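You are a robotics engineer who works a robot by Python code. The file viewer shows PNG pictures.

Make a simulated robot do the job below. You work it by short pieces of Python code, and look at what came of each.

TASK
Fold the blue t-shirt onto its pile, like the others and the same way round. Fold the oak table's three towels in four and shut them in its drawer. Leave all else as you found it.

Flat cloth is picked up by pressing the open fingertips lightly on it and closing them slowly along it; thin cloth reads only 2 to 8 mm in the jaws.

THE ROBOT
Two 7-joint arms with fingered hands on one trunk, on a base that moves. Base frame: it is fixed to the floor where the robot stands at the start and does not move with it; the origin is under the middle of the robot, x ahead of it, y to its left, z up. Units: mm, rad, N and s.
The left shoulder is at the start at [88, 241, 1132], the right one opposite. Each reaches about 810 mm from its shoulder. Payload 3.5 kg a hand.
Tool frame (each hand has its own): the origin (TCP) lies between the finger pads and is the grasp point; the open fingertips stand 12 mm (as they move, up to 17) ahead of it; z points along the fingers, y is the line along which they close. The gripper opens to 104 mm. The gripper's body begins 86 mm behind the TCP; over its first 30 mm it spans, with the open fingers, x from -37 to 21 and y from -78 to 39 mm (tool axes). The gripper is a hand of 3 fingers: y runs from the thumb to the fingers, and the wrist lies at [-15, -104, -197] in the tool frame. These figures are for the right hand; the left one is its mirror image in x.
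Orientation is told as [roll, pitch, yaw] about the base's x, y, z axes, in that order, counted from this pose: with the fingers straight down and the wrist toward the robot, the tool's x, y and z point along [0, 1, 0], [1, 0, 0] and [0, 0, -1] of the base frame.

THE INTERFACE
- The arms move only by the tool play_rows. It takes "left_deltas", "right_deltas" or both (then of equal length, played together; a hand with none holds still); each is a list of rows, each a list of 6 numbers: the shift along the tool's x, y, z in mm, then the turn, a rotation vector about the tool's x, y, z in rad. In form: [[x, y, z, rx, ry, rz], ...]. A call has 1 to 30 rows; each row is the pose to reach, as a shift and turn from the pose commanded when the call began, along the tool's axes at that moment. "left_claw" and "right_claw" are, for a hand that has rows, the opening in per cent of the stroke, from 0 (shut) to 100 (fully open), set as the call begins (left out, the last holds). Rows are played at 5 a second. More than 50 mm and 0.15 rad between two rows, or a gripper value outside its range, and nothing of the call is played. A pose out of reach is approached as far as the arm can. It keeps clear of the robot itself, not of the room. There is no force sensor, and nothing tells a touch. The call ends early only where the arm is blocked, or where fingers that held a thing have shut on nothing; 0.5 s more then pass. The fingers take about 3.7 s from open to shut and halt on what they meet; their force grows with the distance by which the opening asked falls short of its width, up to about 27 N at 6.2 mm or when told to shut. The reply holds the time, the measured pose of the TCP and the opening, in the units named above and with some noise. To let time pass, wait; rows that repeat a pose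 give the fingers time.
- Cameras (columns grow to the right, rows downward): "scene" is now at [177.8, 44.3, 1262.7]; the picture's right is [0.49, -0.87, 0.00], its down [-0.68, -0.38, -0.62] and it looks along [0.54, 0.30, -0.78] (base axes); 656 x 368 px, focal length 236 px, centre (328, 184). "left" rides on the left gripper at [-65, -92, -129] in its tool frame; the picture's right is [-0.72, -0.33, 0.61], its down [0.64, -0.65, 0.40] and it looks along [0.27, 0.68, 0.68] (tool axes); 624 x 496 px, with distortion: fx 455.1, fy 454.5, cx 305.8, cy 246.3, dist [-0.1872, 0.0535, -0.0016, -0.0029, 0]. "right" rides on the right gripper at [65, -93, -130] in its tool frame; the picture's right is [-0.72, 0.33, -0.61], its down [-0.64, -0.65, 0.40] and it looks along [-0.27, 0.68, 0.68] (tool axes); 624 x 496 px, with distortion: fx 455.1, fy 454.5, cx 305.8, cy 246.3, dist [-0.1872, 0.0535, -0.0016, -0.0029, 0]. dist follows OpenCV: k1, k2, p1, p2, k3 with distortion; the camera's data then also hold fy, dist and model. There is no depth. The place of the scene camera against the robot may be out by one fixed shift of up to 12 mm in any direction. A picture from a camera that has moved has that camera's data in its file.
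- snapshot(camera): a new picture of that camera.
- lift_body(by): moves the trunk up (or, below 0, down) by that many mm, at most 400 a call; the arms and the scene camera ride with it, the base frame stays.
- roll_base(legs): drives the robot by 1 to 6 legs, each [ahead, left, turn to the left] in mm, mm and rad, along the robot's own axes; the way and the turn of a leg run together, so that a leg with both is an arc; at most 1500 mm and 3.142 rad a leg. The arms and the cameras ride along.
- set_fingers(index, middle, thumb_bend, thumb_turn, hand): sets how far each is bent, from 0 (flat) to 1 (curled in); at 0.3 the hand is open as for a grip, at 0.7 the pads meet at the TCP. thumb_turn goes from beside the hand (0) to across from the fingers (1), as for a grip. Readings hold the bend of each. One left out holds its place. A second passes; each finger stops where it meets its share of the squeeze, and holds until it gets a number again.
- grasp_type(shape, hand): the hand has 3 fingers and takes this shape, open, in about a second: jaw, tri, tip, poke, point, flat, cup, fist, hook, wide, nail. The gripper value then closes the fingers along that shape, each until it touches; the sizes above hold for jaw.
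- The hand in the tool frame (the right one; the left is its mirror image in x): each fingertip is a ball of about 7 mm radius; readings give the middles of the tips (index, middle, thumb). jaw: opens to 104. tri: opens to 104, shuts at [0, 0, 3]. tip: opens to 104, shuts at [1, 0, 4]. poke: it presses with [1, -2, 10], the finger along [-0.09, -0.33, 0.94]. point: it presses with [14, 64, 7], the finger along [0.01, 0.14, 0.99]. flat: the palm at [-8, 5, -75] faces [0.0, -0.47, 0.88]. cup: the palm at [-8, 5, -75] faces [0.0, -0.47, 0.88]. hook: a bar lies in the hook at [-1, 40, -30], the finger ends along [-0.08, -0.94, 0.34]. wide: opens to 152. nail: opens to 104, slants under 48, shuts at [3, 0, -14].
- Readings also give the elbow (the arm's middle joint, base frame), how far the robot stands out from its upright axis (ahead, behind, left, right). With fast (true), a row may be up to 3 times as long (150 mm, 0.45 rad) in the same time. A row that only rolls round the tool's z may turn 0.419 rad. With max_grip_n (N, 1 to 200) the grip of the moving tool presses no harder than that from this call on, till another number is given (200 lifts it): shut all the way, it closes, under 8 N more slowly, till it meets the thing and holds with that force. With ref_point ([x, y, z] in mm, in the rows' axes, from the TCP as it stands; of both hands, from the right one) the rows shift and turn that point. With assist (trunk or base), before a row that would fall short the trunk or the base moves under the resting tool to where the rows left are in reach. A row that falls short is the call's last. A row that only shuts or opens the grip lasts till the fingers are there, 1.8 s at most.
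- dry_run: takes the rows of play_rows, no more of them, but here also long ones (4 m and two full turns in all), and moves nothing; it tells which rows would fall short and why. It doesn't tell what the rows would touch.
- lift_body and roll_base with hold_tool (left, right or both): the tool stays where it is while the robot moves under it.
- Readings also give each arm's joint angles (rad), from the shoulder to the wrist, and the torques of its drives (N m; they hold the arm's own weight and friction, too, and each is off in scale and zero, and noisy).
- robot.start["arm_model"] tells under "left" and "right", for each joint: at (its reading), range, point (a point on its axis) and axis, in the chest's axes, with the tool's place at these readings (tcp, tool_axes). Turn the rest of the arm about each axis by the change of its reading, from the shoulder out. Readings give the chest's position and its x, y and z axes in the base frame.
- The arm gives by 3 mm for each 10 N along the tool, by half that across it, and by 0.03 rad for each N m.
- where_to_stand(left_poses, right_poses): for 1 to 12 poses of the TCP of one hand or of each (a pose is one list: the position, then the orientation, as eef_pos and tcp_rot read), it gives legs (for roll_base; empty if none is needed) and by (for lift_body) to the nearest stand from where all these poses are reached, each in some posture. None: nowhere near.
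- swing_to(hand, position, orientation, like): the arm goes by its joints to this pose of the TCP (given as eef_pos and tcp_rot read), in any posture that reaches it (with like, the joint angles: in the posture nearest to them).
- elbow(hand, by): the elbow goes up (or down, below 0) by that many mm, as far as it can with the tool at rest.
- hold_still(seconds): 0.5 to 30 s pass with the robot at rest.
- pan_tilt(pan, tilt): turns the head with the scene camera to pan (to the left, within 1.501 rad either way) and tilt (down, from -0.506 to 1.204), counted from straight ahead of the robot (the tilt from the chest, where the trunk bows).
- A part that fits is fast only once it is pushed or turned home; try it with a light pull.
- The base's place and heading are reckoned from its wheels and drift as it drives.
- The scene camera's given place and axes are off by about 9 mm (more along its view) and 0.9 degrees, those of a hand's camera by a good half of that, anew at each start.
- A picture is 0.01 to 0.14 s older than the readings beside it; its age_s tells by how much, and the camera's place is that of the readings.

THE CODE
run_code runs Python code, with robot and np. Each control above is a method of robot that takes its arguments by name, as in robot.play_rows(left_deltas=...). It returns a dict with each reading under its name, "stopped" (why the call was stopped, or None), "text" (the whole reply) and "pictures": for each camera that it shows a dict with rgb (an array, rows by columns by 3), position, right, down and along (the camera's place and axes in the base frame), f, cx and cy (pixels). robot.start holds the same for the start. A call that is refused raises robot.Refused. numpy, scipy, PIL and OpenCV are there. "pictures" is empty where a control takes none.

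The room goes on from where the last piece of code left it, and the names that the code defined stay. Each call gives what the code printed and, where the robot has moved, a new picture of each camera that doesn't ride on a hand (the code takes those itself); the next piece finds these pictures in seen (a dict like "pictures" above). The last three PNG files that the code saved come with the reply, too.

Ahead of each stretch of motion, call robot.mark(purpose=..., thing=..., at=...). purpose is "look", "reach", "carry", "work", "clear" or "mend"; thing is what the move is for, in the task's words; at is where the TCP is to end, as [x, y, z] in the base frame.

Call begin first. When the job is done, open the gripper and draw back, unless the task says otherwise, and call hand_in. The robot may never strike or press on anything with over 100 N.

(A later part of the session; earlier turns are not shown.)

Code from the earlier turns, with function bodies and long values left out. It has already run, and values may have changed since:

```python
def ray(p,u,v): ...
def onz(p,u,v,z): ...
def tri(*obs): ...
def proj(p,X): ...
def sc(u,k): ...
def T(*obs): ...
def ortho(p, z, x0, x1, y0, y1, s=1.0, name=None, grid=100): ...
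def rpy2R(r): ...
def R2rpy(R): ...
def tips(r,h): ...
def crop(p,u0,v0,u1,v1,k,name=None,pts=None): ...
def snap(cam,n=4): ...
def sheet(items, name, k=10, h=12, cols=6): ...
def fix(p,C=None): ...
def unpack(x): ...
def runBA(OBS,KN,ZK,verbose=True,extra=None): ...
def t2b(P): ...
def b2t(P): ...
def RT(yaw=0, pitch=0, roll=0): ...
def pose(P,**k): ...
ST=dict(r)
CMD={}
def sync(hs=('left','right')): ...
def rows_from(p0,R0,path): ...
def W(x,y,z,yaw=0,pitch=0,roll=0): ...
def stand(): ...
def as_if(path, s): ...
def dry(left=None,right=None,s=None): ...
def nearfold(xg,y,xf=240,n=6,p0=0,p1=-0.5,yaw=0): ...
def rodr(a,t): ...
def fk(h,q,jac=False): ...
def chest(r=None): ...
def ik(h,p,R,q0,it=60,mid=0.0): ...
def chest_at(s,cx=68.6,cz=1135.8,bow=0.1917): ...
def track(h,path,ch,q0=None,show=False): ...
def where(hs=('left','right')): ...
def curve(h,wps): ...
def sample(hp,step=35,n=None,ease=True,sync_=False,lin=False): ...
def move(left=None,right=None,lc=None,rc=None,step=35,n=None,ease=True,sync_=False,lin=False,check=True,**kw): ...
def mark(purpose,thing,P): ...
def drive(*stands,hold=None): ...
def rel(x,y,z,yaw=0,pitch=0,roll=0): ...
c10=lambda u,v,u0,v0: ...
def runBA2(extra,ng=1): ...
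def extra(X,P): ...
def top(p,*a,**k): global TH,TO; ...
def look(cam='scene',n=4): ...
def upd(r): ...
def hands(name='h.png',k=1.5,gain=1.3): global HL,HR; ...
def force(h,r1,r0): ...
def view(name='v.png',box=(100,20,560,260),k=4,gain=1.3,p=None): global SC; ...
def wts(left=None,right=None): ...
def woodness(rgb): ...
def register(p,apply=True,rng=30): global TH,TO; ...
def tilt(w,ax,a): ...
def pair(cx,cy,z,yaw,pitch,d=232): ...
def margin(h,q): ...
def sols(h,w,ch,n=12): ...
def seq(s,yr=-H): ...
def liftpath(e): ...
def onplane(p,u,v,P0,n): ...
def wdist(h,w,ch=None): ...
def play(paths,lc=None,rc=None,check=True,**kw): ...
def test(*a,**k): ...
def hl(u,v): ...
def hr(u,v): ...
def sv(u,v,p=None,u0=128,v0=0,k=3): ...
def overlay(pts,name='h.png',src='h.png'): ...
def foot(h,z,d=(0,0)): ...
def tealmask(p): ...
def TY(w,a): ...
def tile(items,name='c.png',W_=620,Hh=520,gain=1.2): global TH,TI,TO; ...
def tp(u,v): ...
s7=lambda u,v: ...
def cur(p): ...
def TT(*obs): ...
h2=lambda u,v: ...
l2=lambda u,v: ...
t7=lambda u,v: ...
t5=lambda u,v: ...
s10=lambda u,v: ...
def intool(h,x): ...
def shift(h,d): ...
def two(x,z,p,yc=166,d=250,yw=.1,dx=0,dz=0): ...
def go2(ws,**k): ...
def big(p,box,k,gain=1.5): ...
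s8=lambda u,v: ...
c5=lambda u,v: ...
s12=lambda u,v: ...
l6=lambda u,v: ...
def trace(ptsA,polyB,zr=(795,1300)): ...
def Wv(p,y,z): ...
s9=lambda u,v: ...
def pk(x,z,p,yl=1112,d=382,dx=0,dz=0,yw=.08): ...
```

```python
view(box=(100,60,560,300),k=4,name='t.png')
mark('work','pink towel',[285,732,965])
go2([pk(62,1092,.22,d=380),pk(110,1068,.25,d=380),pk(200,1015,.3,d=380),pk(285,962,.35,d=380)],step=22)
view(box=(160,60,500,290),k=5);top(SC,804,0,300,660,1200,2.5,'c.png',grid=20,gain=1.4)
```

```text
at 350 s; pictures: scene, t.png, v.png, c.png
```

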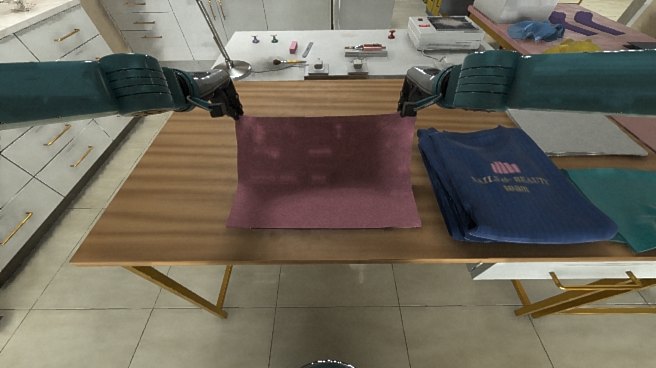

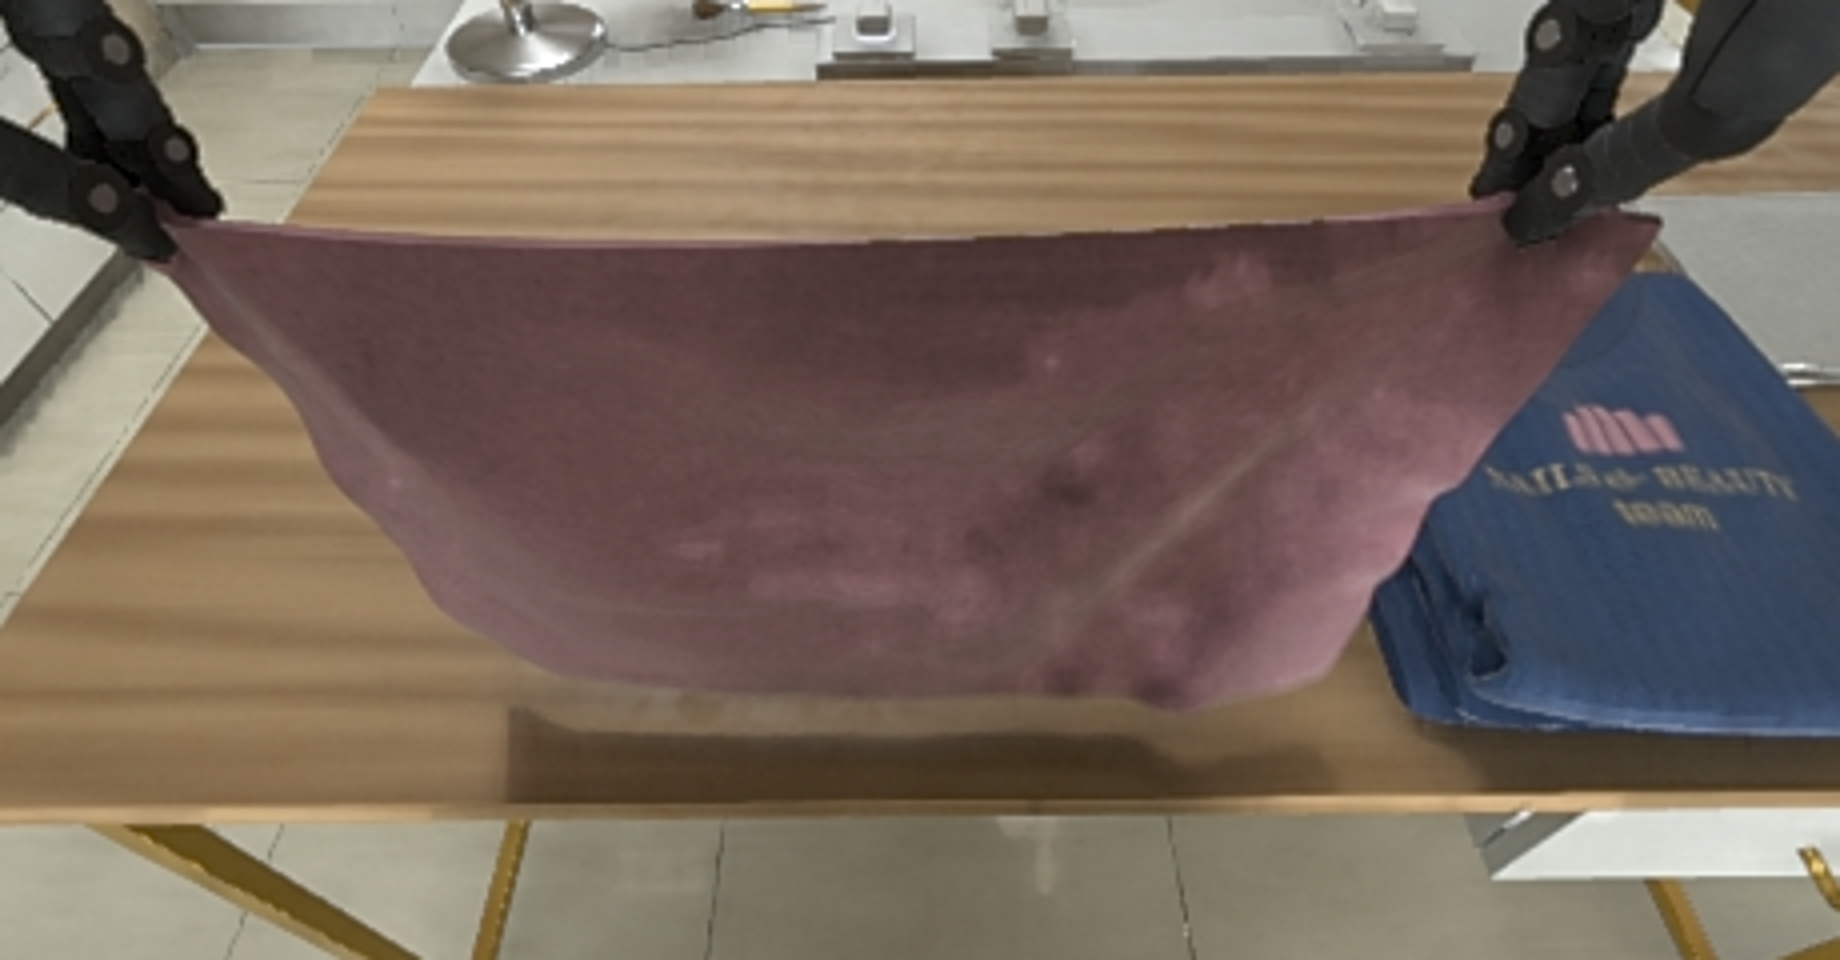

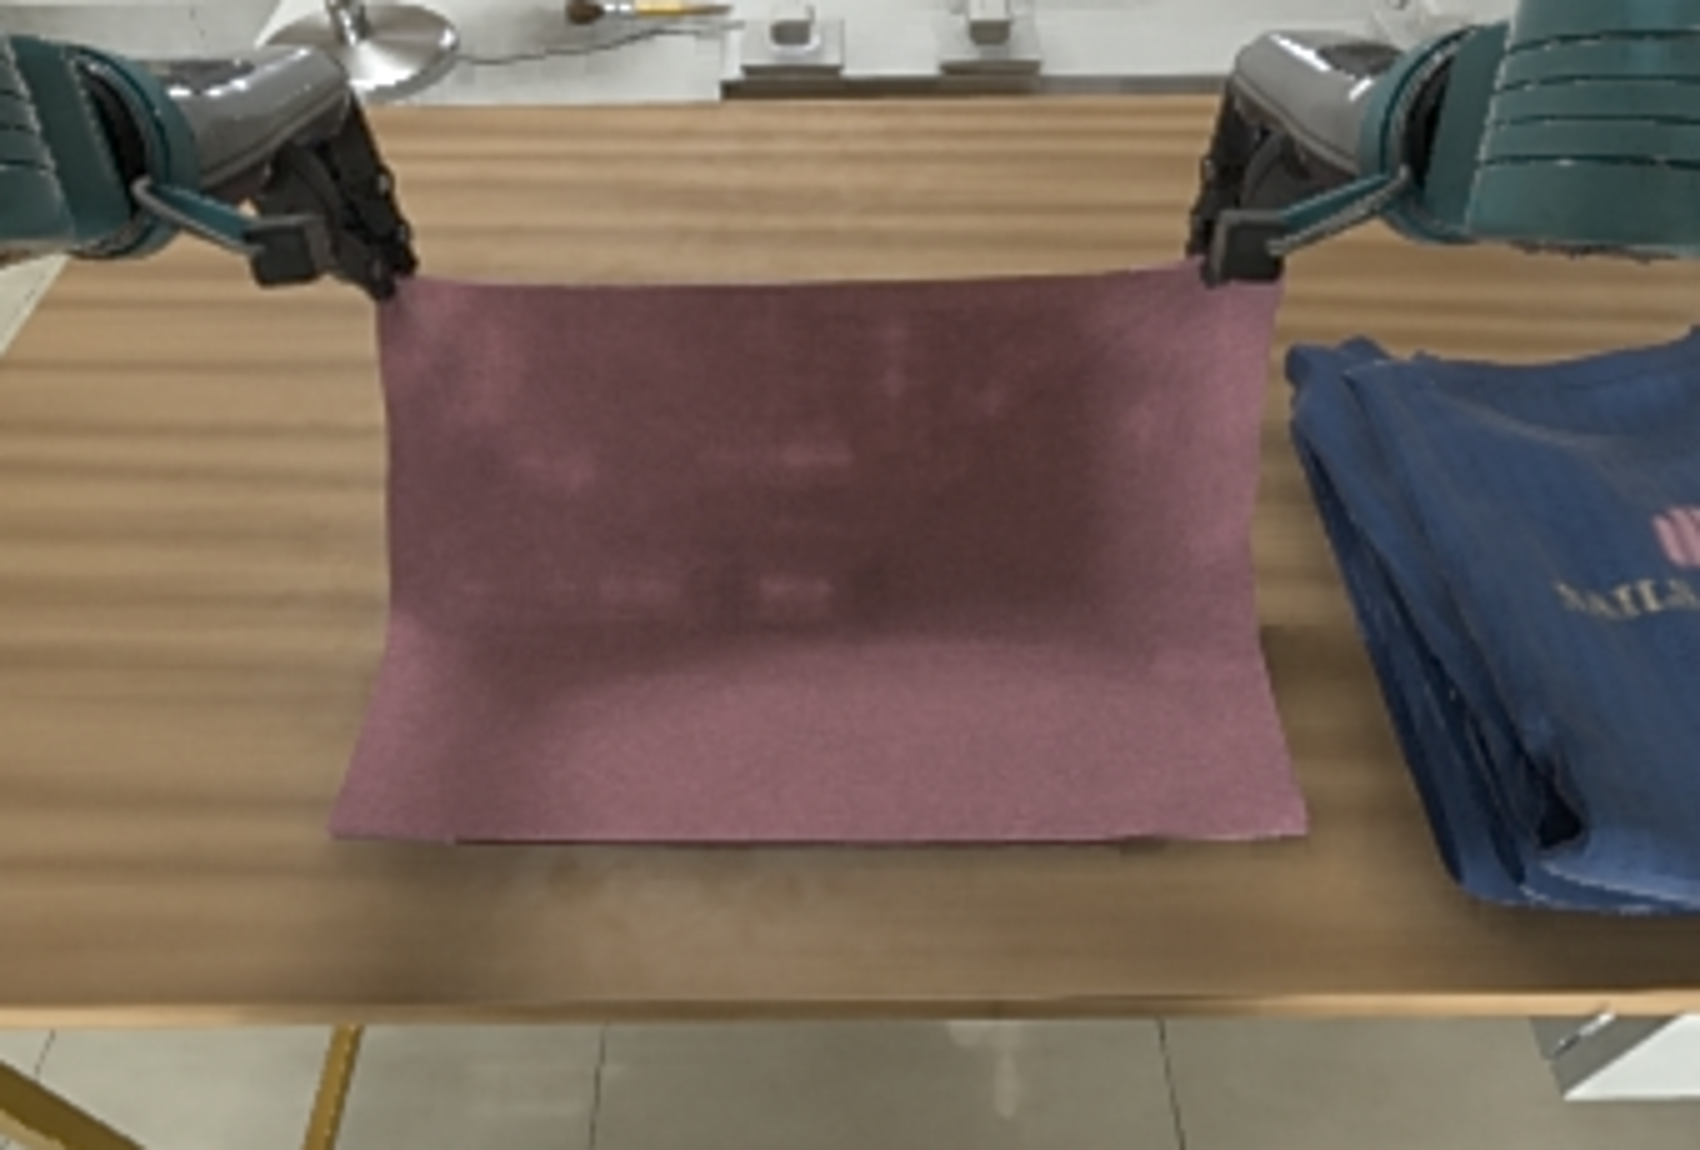

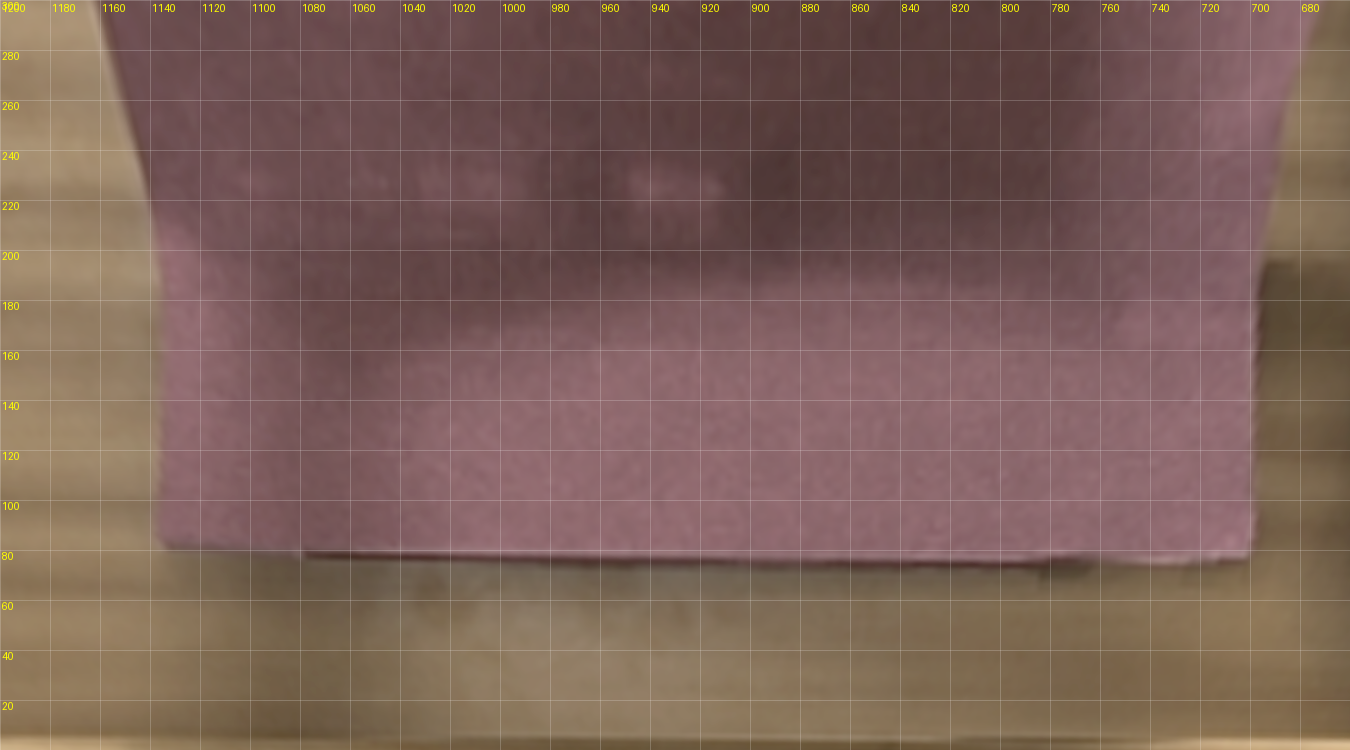

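```python
mark('work','pink towel',[93,736,821])
k=dict(d=380,yl=1116,dx=4)
go2([pk(250,942,.32,**k),pk(215,928,.3,**k),pk(150,863,.33,**k),pk(121,836,.38,**k),pk(95,821.5,.42,**k)],step=22)
view(box=(160,130,500,290),k=5);hands();where()
```

```text
left tcp [  96.  1115.2  821.6] err [-1.  -0.8  0.1] rot err [ 0.008 -0.007  0.005] gap 0.0 tipz [818.7 817.4 814.3] q [ 1.49  1.1  -2.06  2.39 -0.24 -1.16  1.88]
right tcp [ 93.4 735.9 821.5] err [ 0.4 -0.1  0. ] rot err [ 0.003  0.001 -0.004] gap 0.0 tipz [819.3 816.7 816.2] q [ 1.55  0.93 -2.12  2.38 -0.19 -1.3   1.9 ]
at 354 s; pictures: scene, v.png, h.png
```

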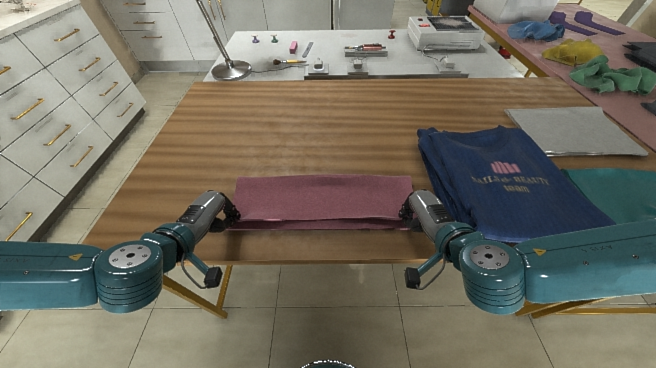

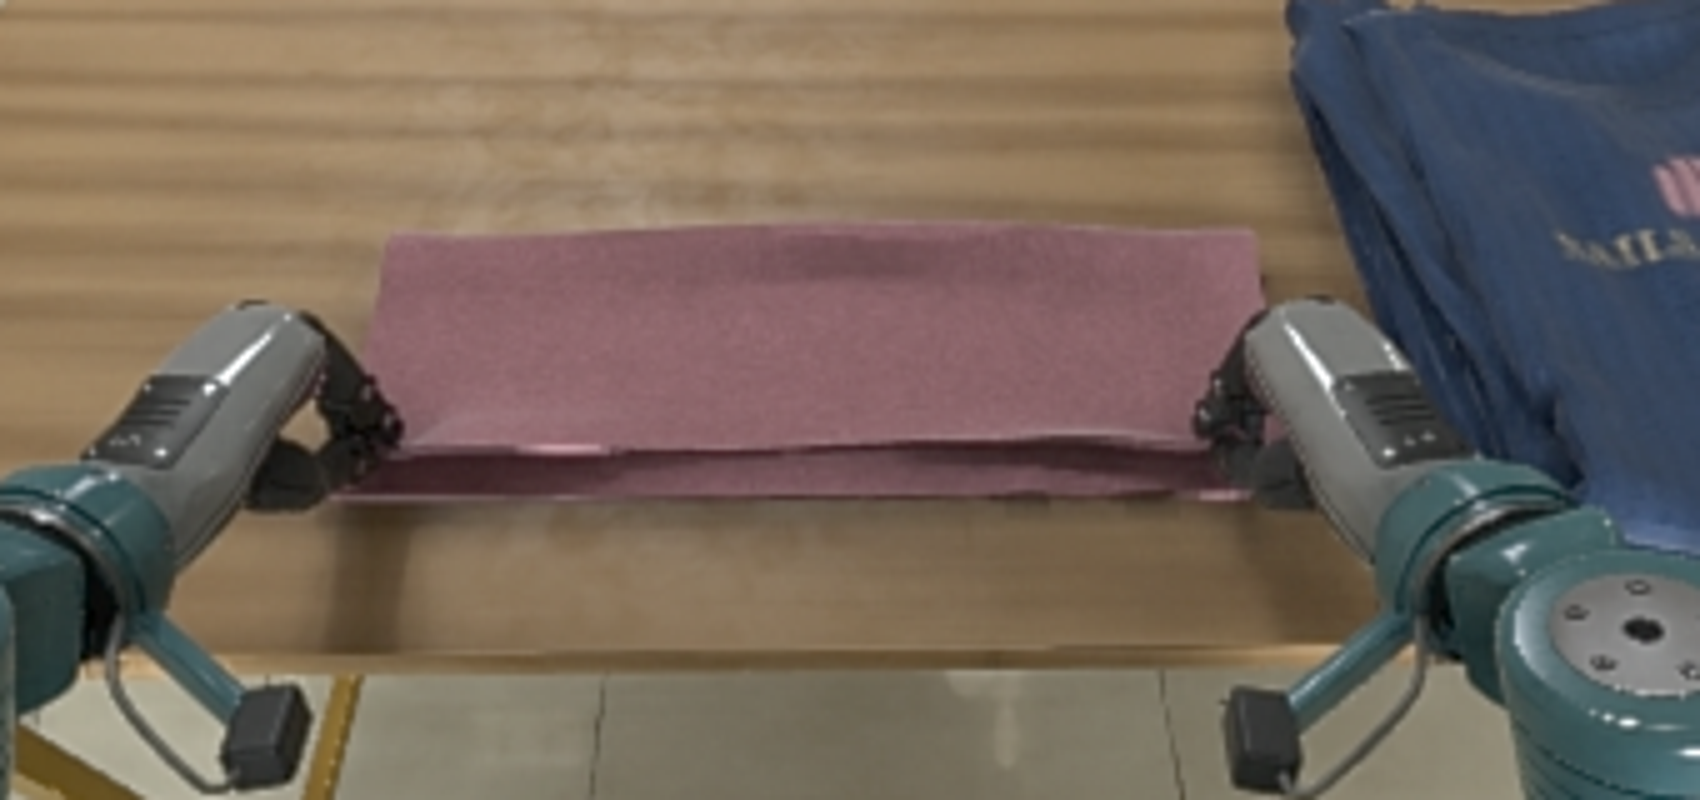

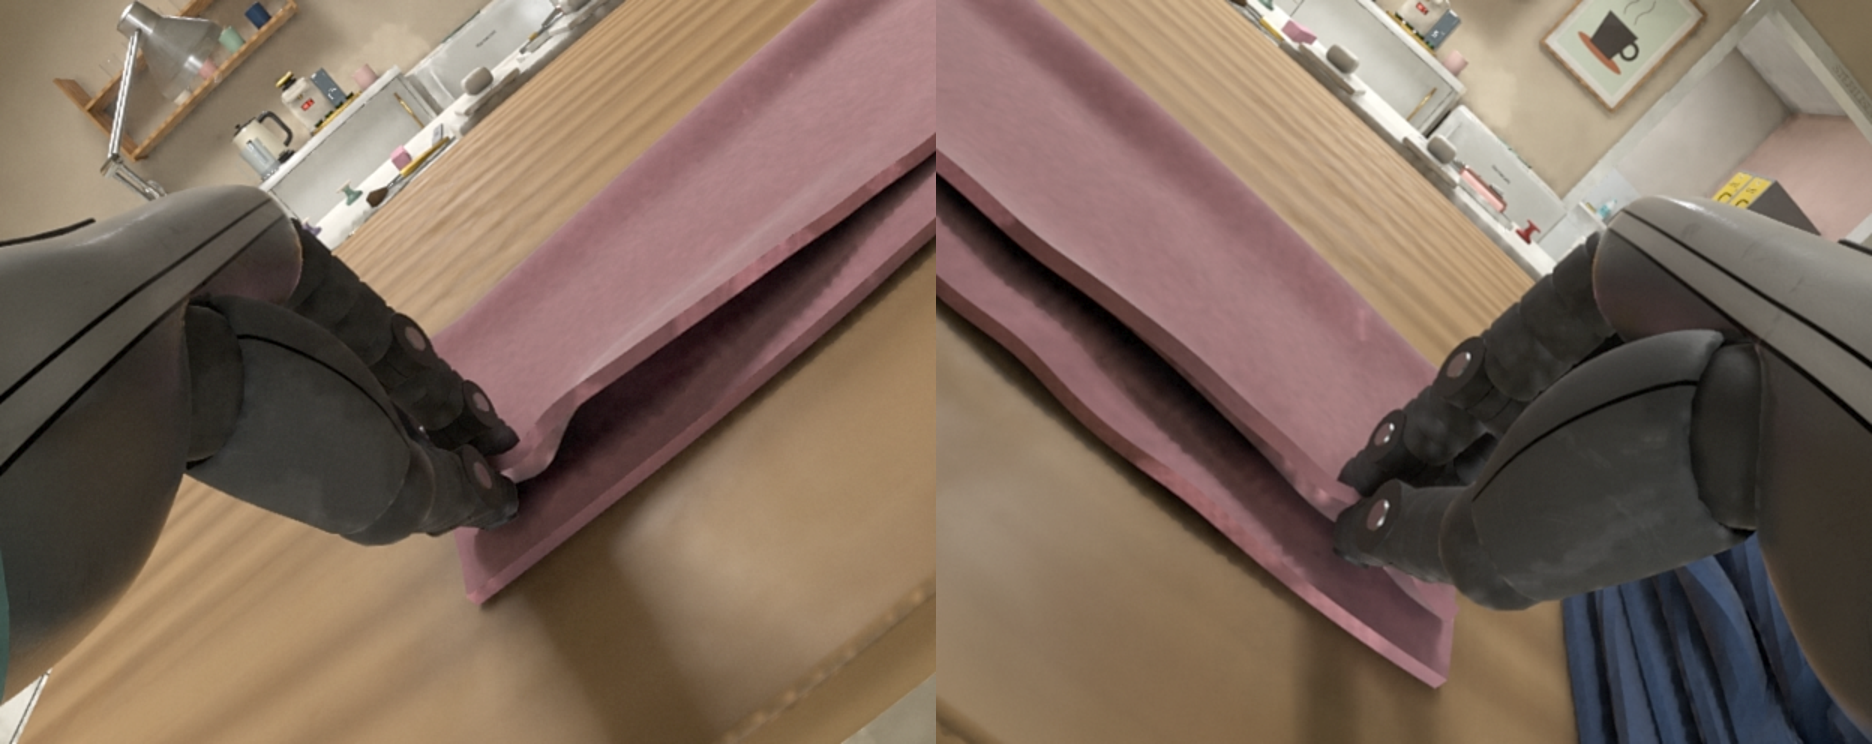

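```python
k=dict(d=380,yl=1116,dx=4)
go2([pk(86,821.5,.42,**k)],n=2)
mark('clear','pink towel',[140,960,900])
ws=[pk(87,823,.42,**k),pk(88,824.5,.41,**k),pk(88,826,.4,**k),pk(84,828,.37,**k),pk(72,832,.3,**k),pk(62,846,.2,**k),pk(66,872,.1,**k)]
play({'left':[w[0] for w in ws],'right':[w[1] for w in ws]},lc=62,rc=28)
mark('reach','pink towel',[148,918,850])
move(left=[W(110,1060,910,-.7,.05),W(146,930,885,-1.57,.03)],right=[W(110,735,930,.25,.1)],step=35)
view(box=(160,130,500,290),k=5);hands();where();top(SC,808,0,300,660,1200,2.5,'c.png',grid=20,gain=1.4)
```

```text
left tcp [144.6 928.7 886. ] err [-1.4 -1.3  1. ] rot err [-0.003 -0.007  0.007] gap 65.9 tipz [883.7 883.2 882. ] q [ 1.77  0.48 -1.75  1.54  2.02 -0.83 -0.72]
right tcp [110.  734.6 929.7] err [-0.  -0.4 -0.3] rot err [ 0.001 -0.002  0.001] gap 30.8 tipz [928.5 928.6 923.4] q [ 2.05  0.98 -1.96  2.34  0.84 -1.08  1.33]
at 360 s; pictures: scene, v.png, h.png, c.png
```

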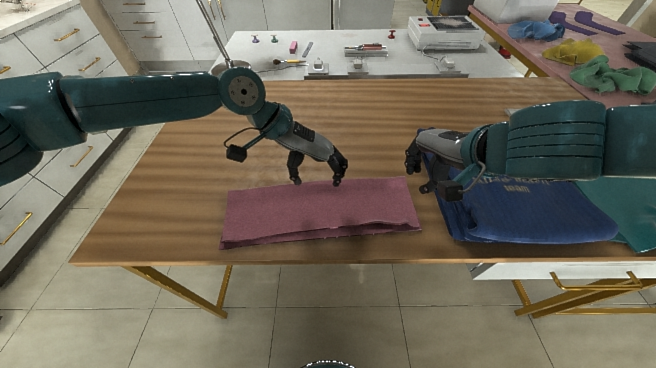

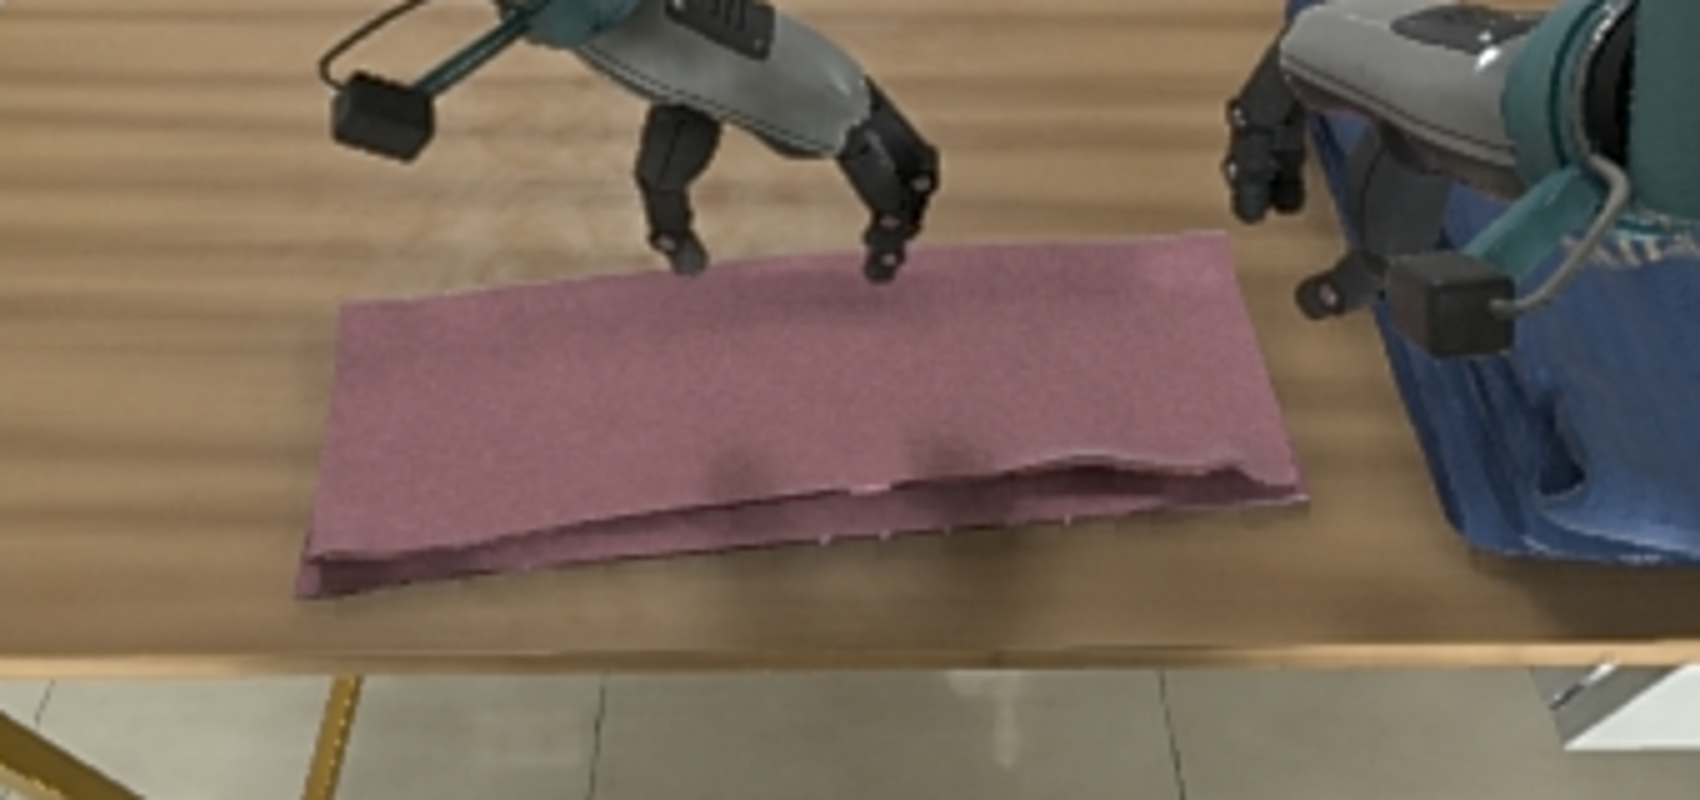

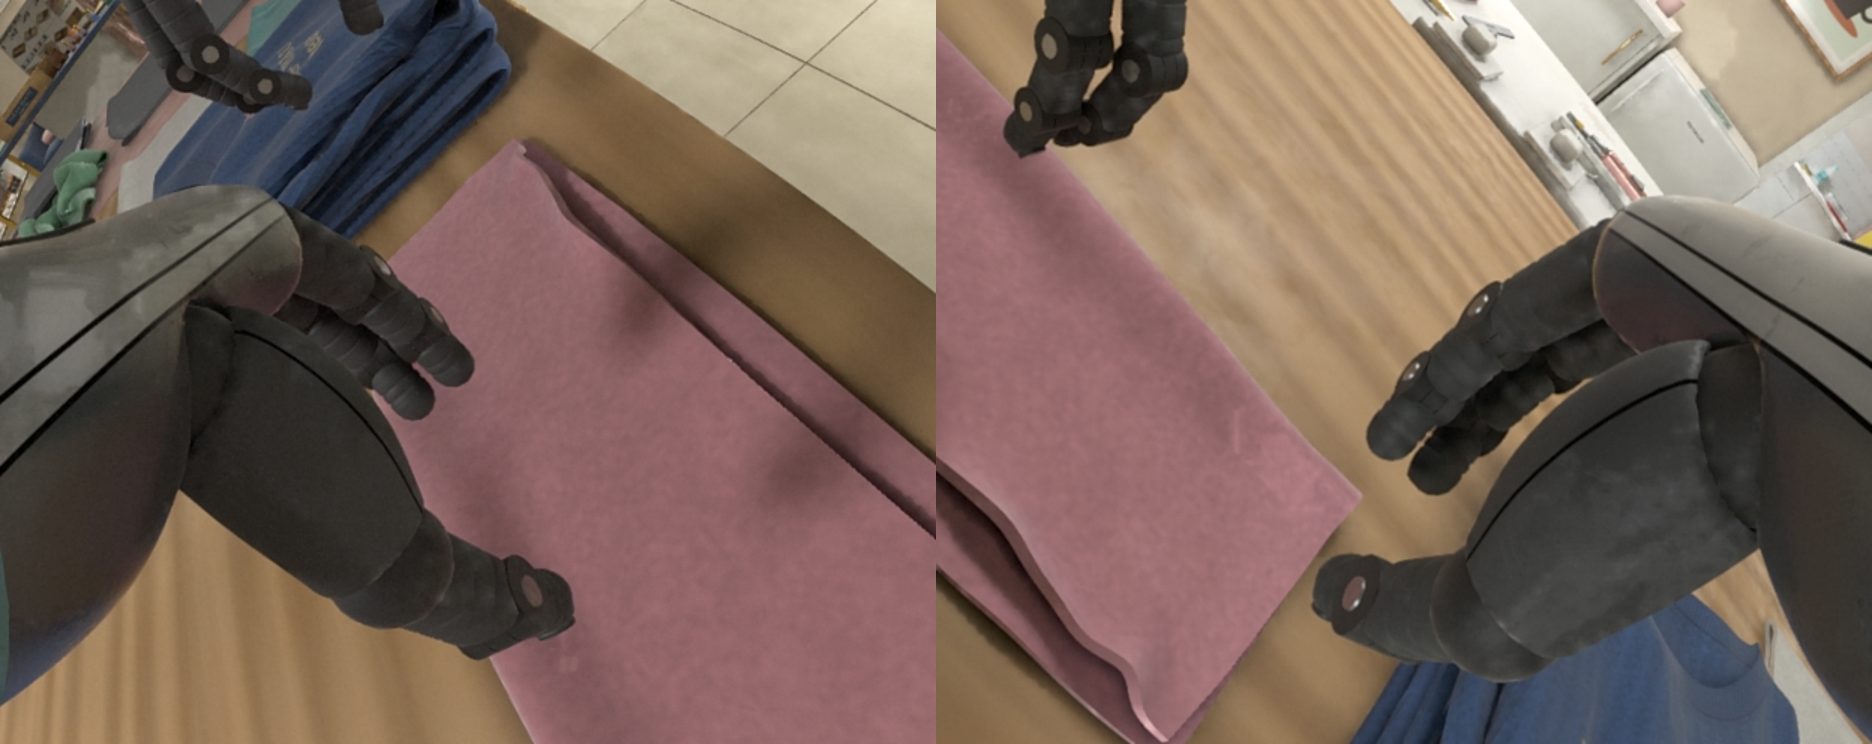

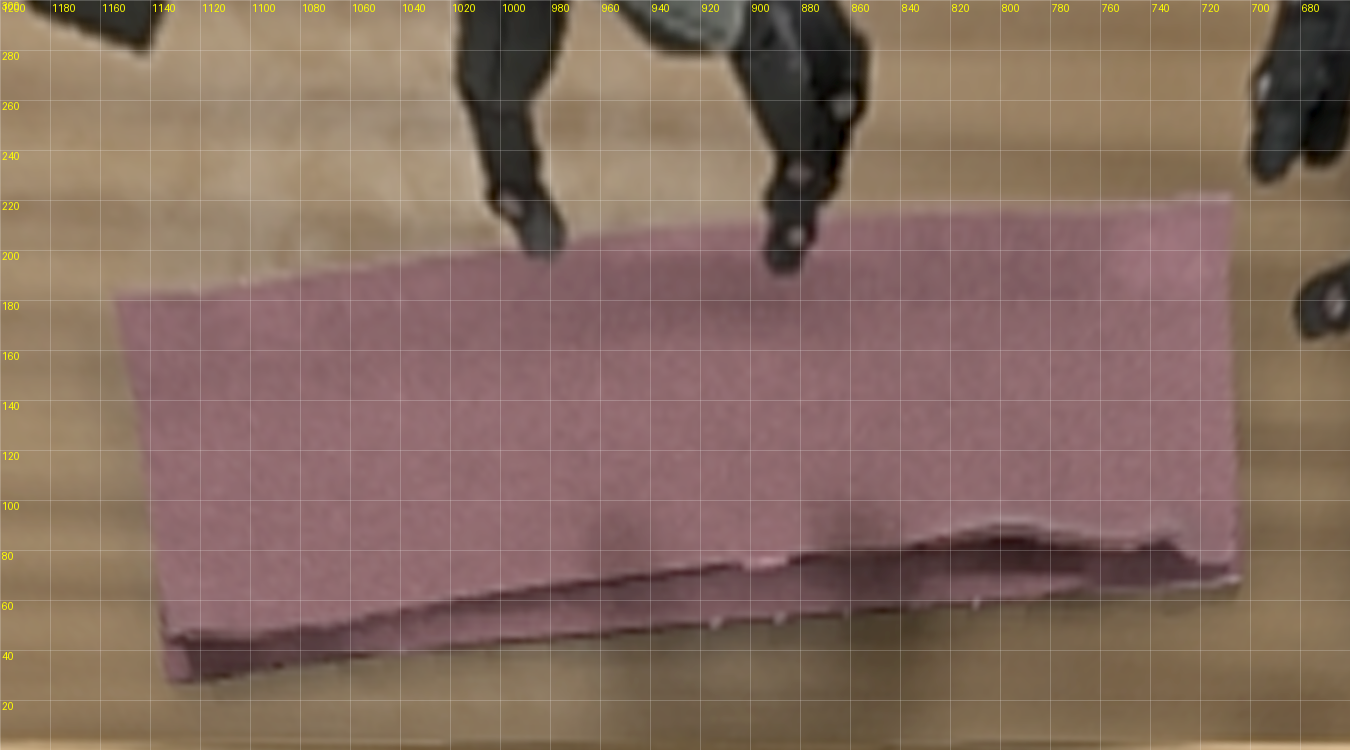

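```python
B0=dict(ST)
move(left=[W(125,926,840,-1.48,.01),W(125,926,816,-1.48,.01)],n=5)
print(force('left',ST,B0).round(1));where()
play({'left':[W(125,926,816,-1.48,.01)]*12},lc=0)
print(np.round(ST['left_fingertips'],1));where()
view(box=(160,130,500,290),k=5);hands()
```

```text
[ 0.2 -1.5 -4. ]
left tcp [123.2 924.6 818.1] err [-1.8 -1.4  2.1] rot err [-0.008 -0.005  0.004] gap 65.9 tipz [815.2 814.7 814.8] q [ 1.71  0.48 -1.9   1.62  1.85 -0.61 -0.52]
right tcp [109.6 734.9 929.9] err [-0.4 -0.1 -0.1] rot err [ 0.001 -0.002  0.001] gap 31.2 tipz [928.7 928.8 923.6] q [ 2.05  0.98 -1.96  2.34  0.84 -1.08  1.34]
[[ -6.    1.1   3.8]
 [ 11.4   2.8   4.5]
 [ -0.1 -18.1   3. ]]
left tcp [123.1 924.4 818.4] err [-1.9 -1.6  2.4] rot err [-0.006 -0.005  0.006] gap 0.0 tipz [814.6 813.9 815.1] q [ 1.72  0.48 -1.9   1.62  1.84 -0.61 -0.52]
right tcp [109.7 734.8 929.8] err [-0.3 -0.2 -0.2] rot err [ 0.001 -0.002  0.001] gap 31.2 tipz [928.6 928.7 923.5] q [ 2.05  0.98 -1.96  2.34  0.84 -1.08  1.34]
at 367 s; pictures: scene, v.png, h.png
```

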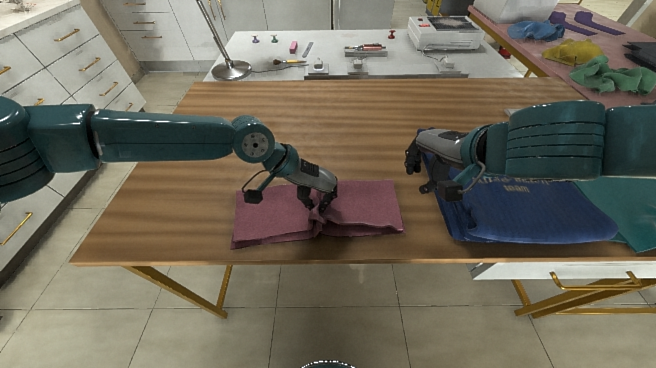

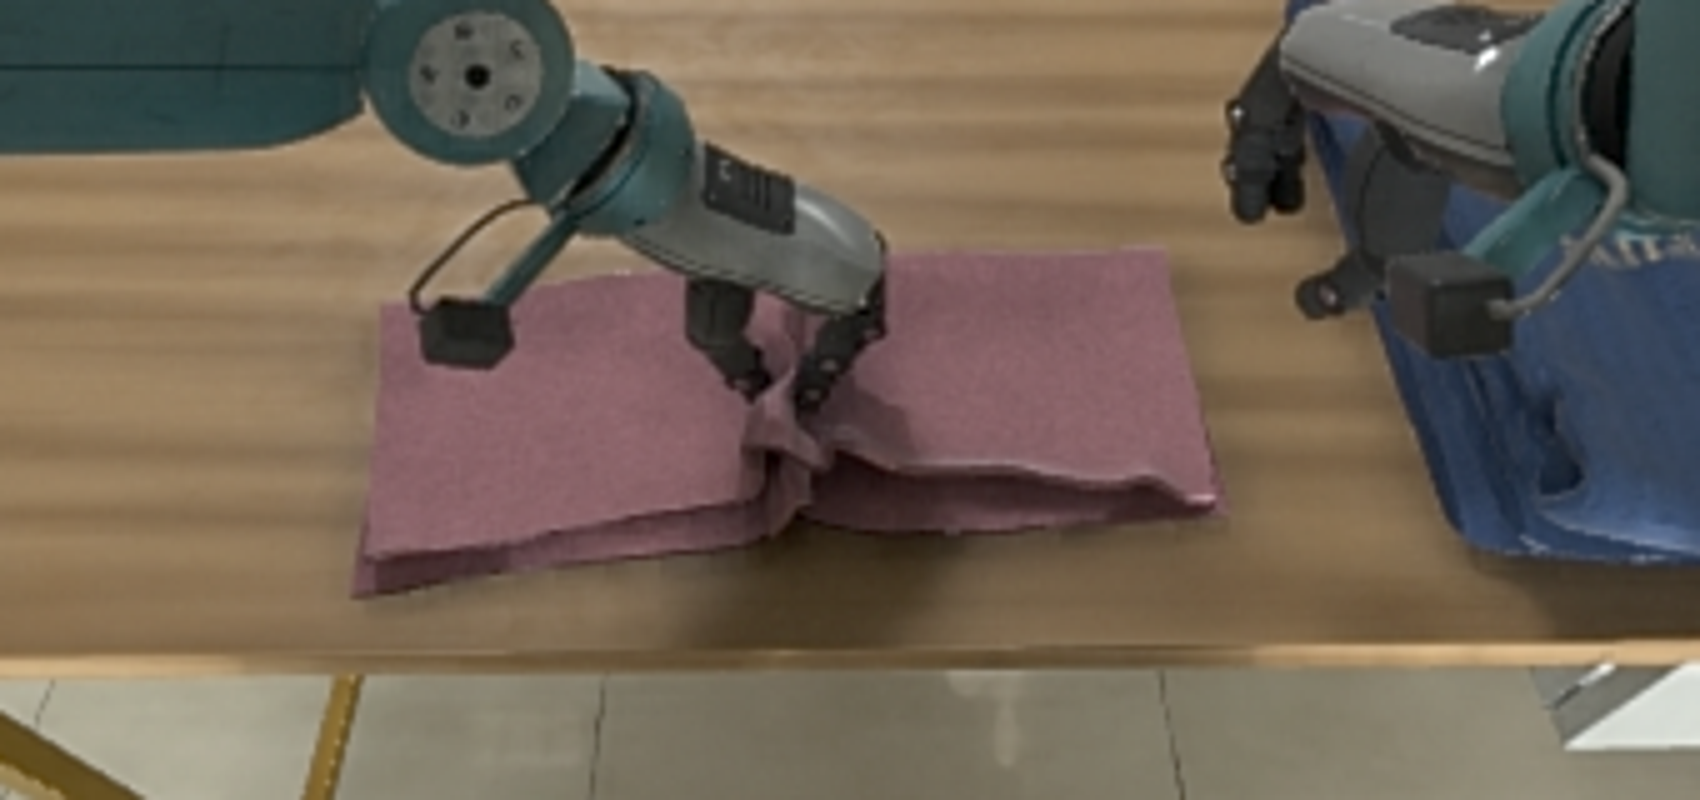

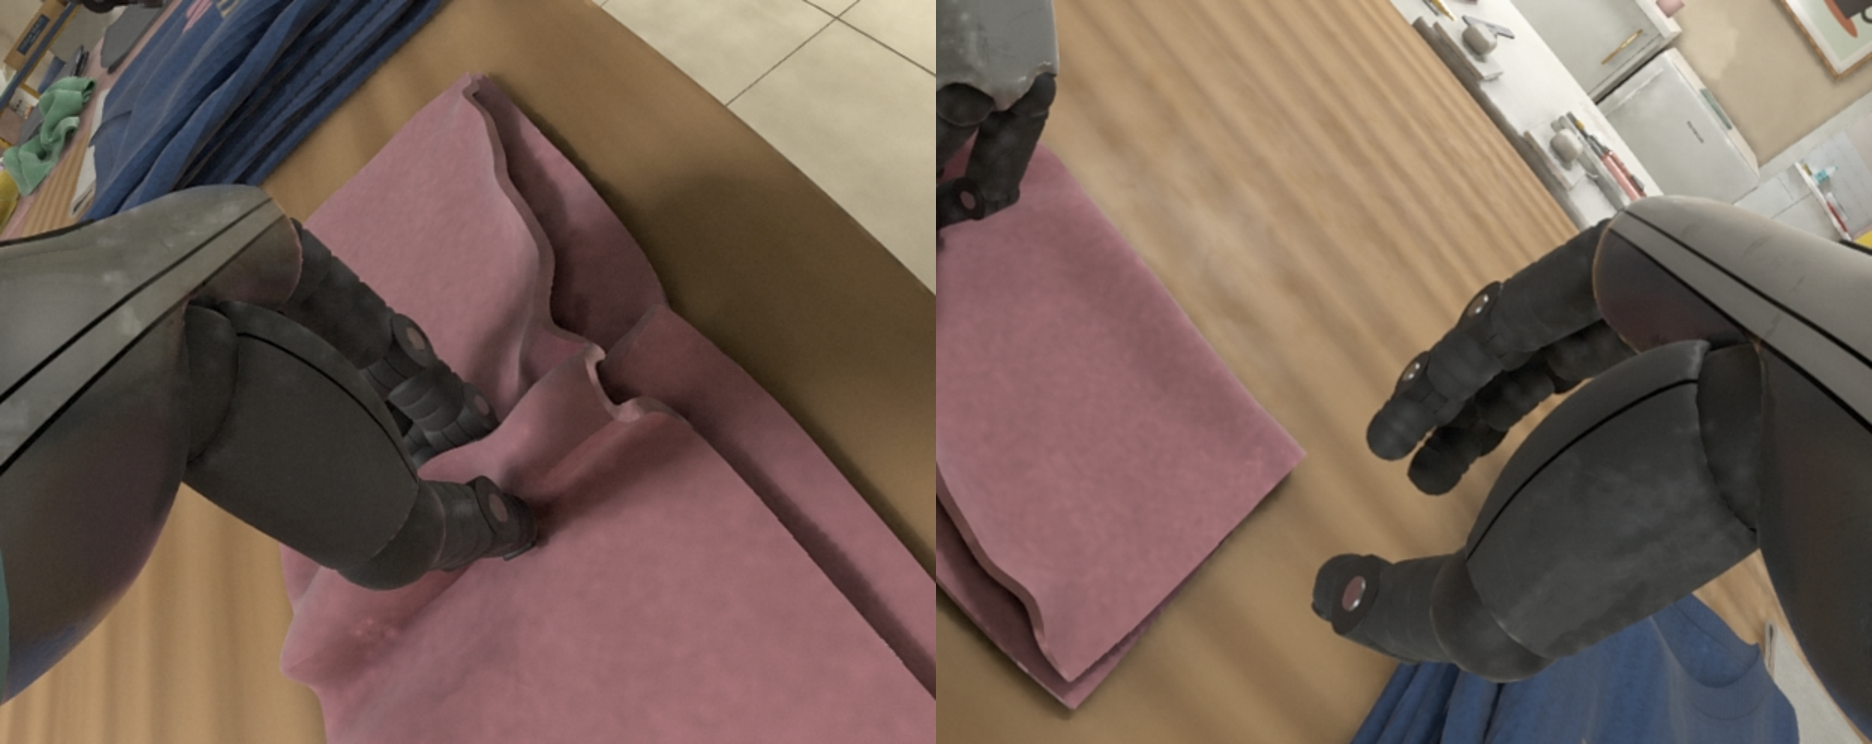

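```python
mark('work','pink towel',[122,925,1040])
move(left=[W(125,926,890,-1.48,.01)],n=6)
view(box=(200,110,460,280),k=6);hands();print(np.round(ST['left_fingertips'],1))
```

```text
[[ -6.    1.1   3.8]
 [ 11.4   2.8   4.5]
 [ -0.1 -18.1   3. ]]
at 369 s; pictures: scene, v.png, h.png
```

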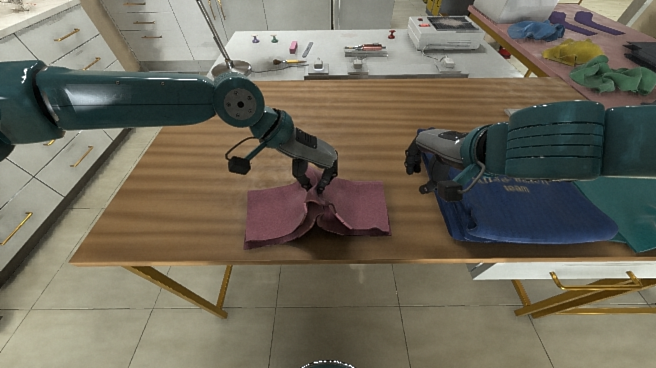

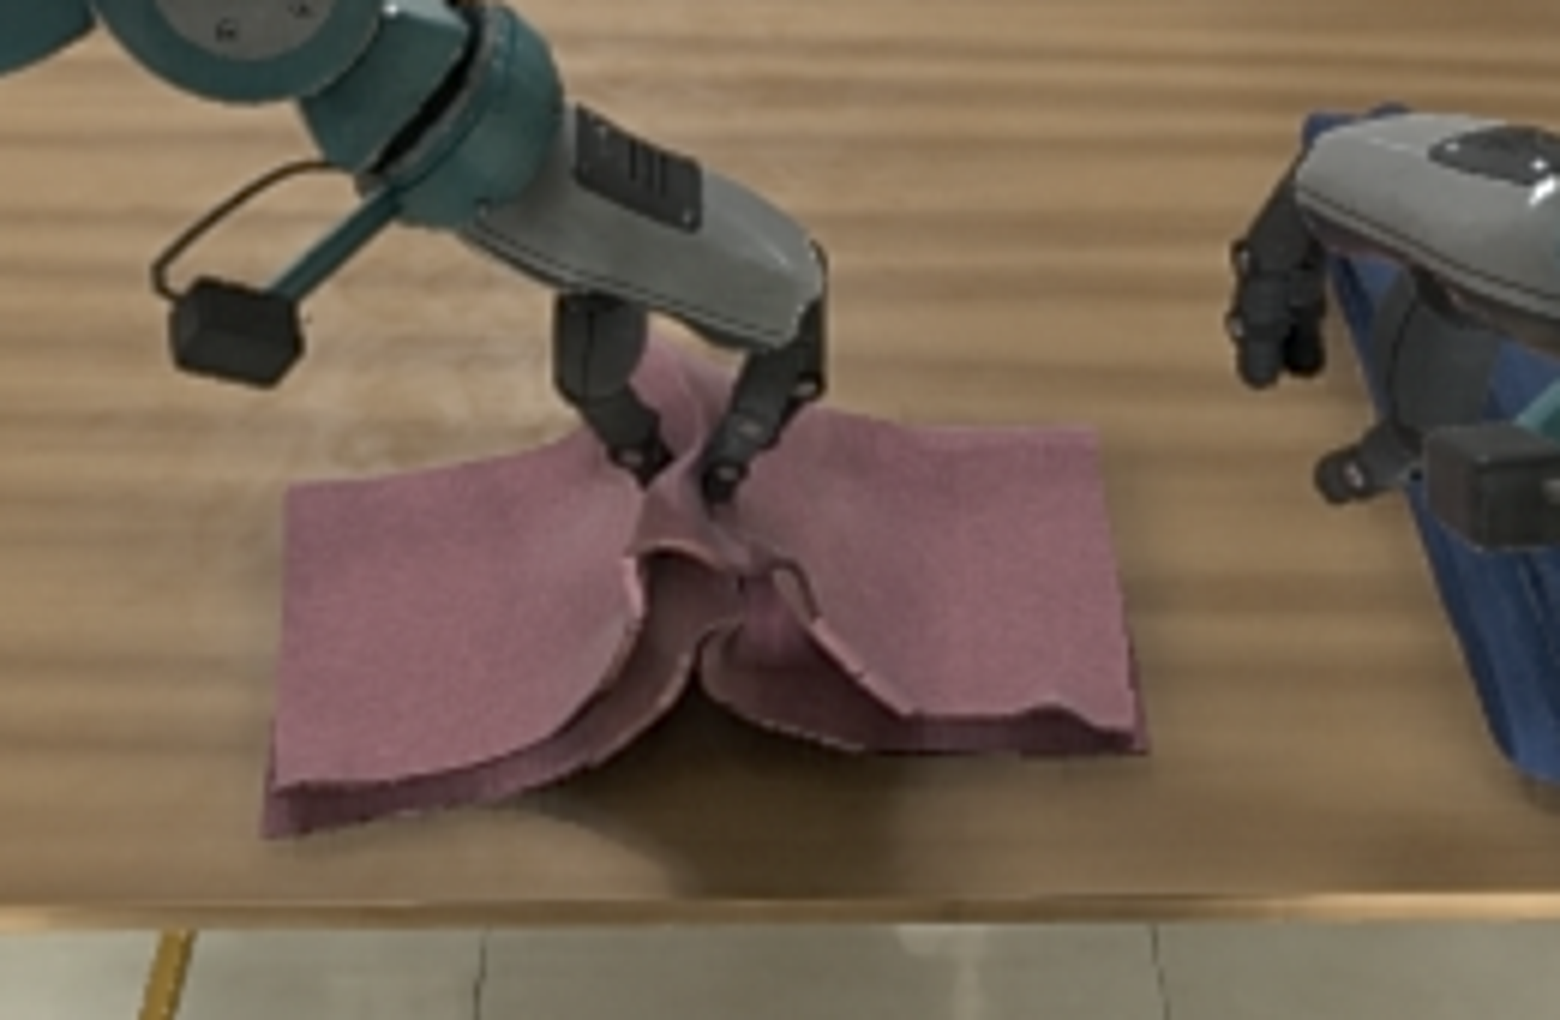

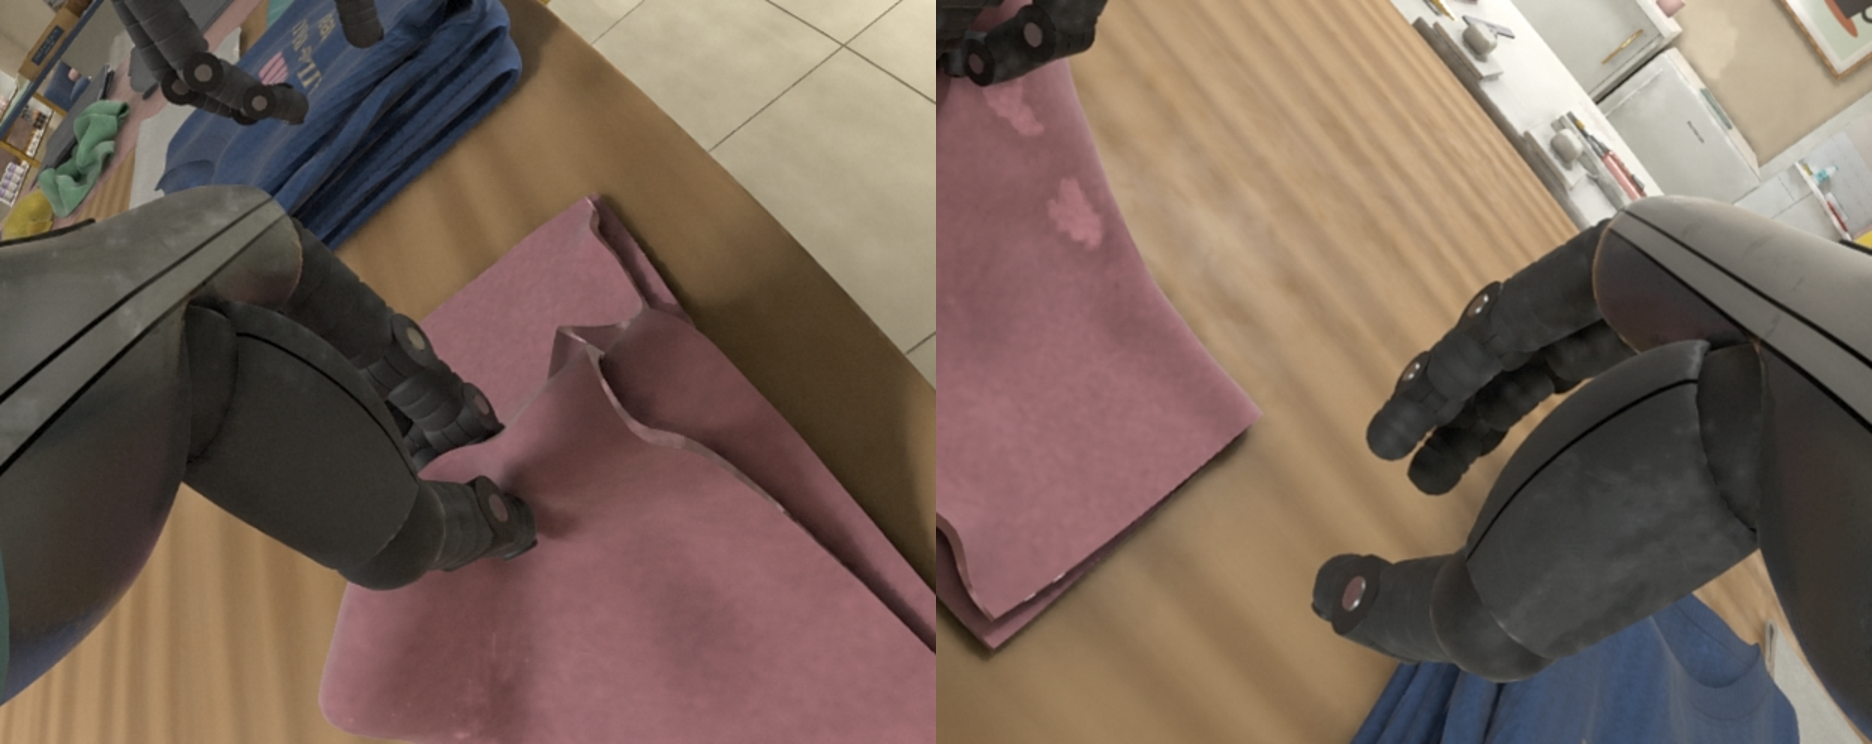

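```python
move(left=[W(125,926,1025,-1.48,.05)],n=8)
view(box=(220,60,440,260),k=6);hands();print(np.round(ST['left_fingertips'],1))
```

```text
[[ -6.    1.1   3.8]
 [ 11.4   2.8   4.5]
 [ -0.1 -18.1   3. ]]
at 372 s; pictures: scene, v.png, h.png
```

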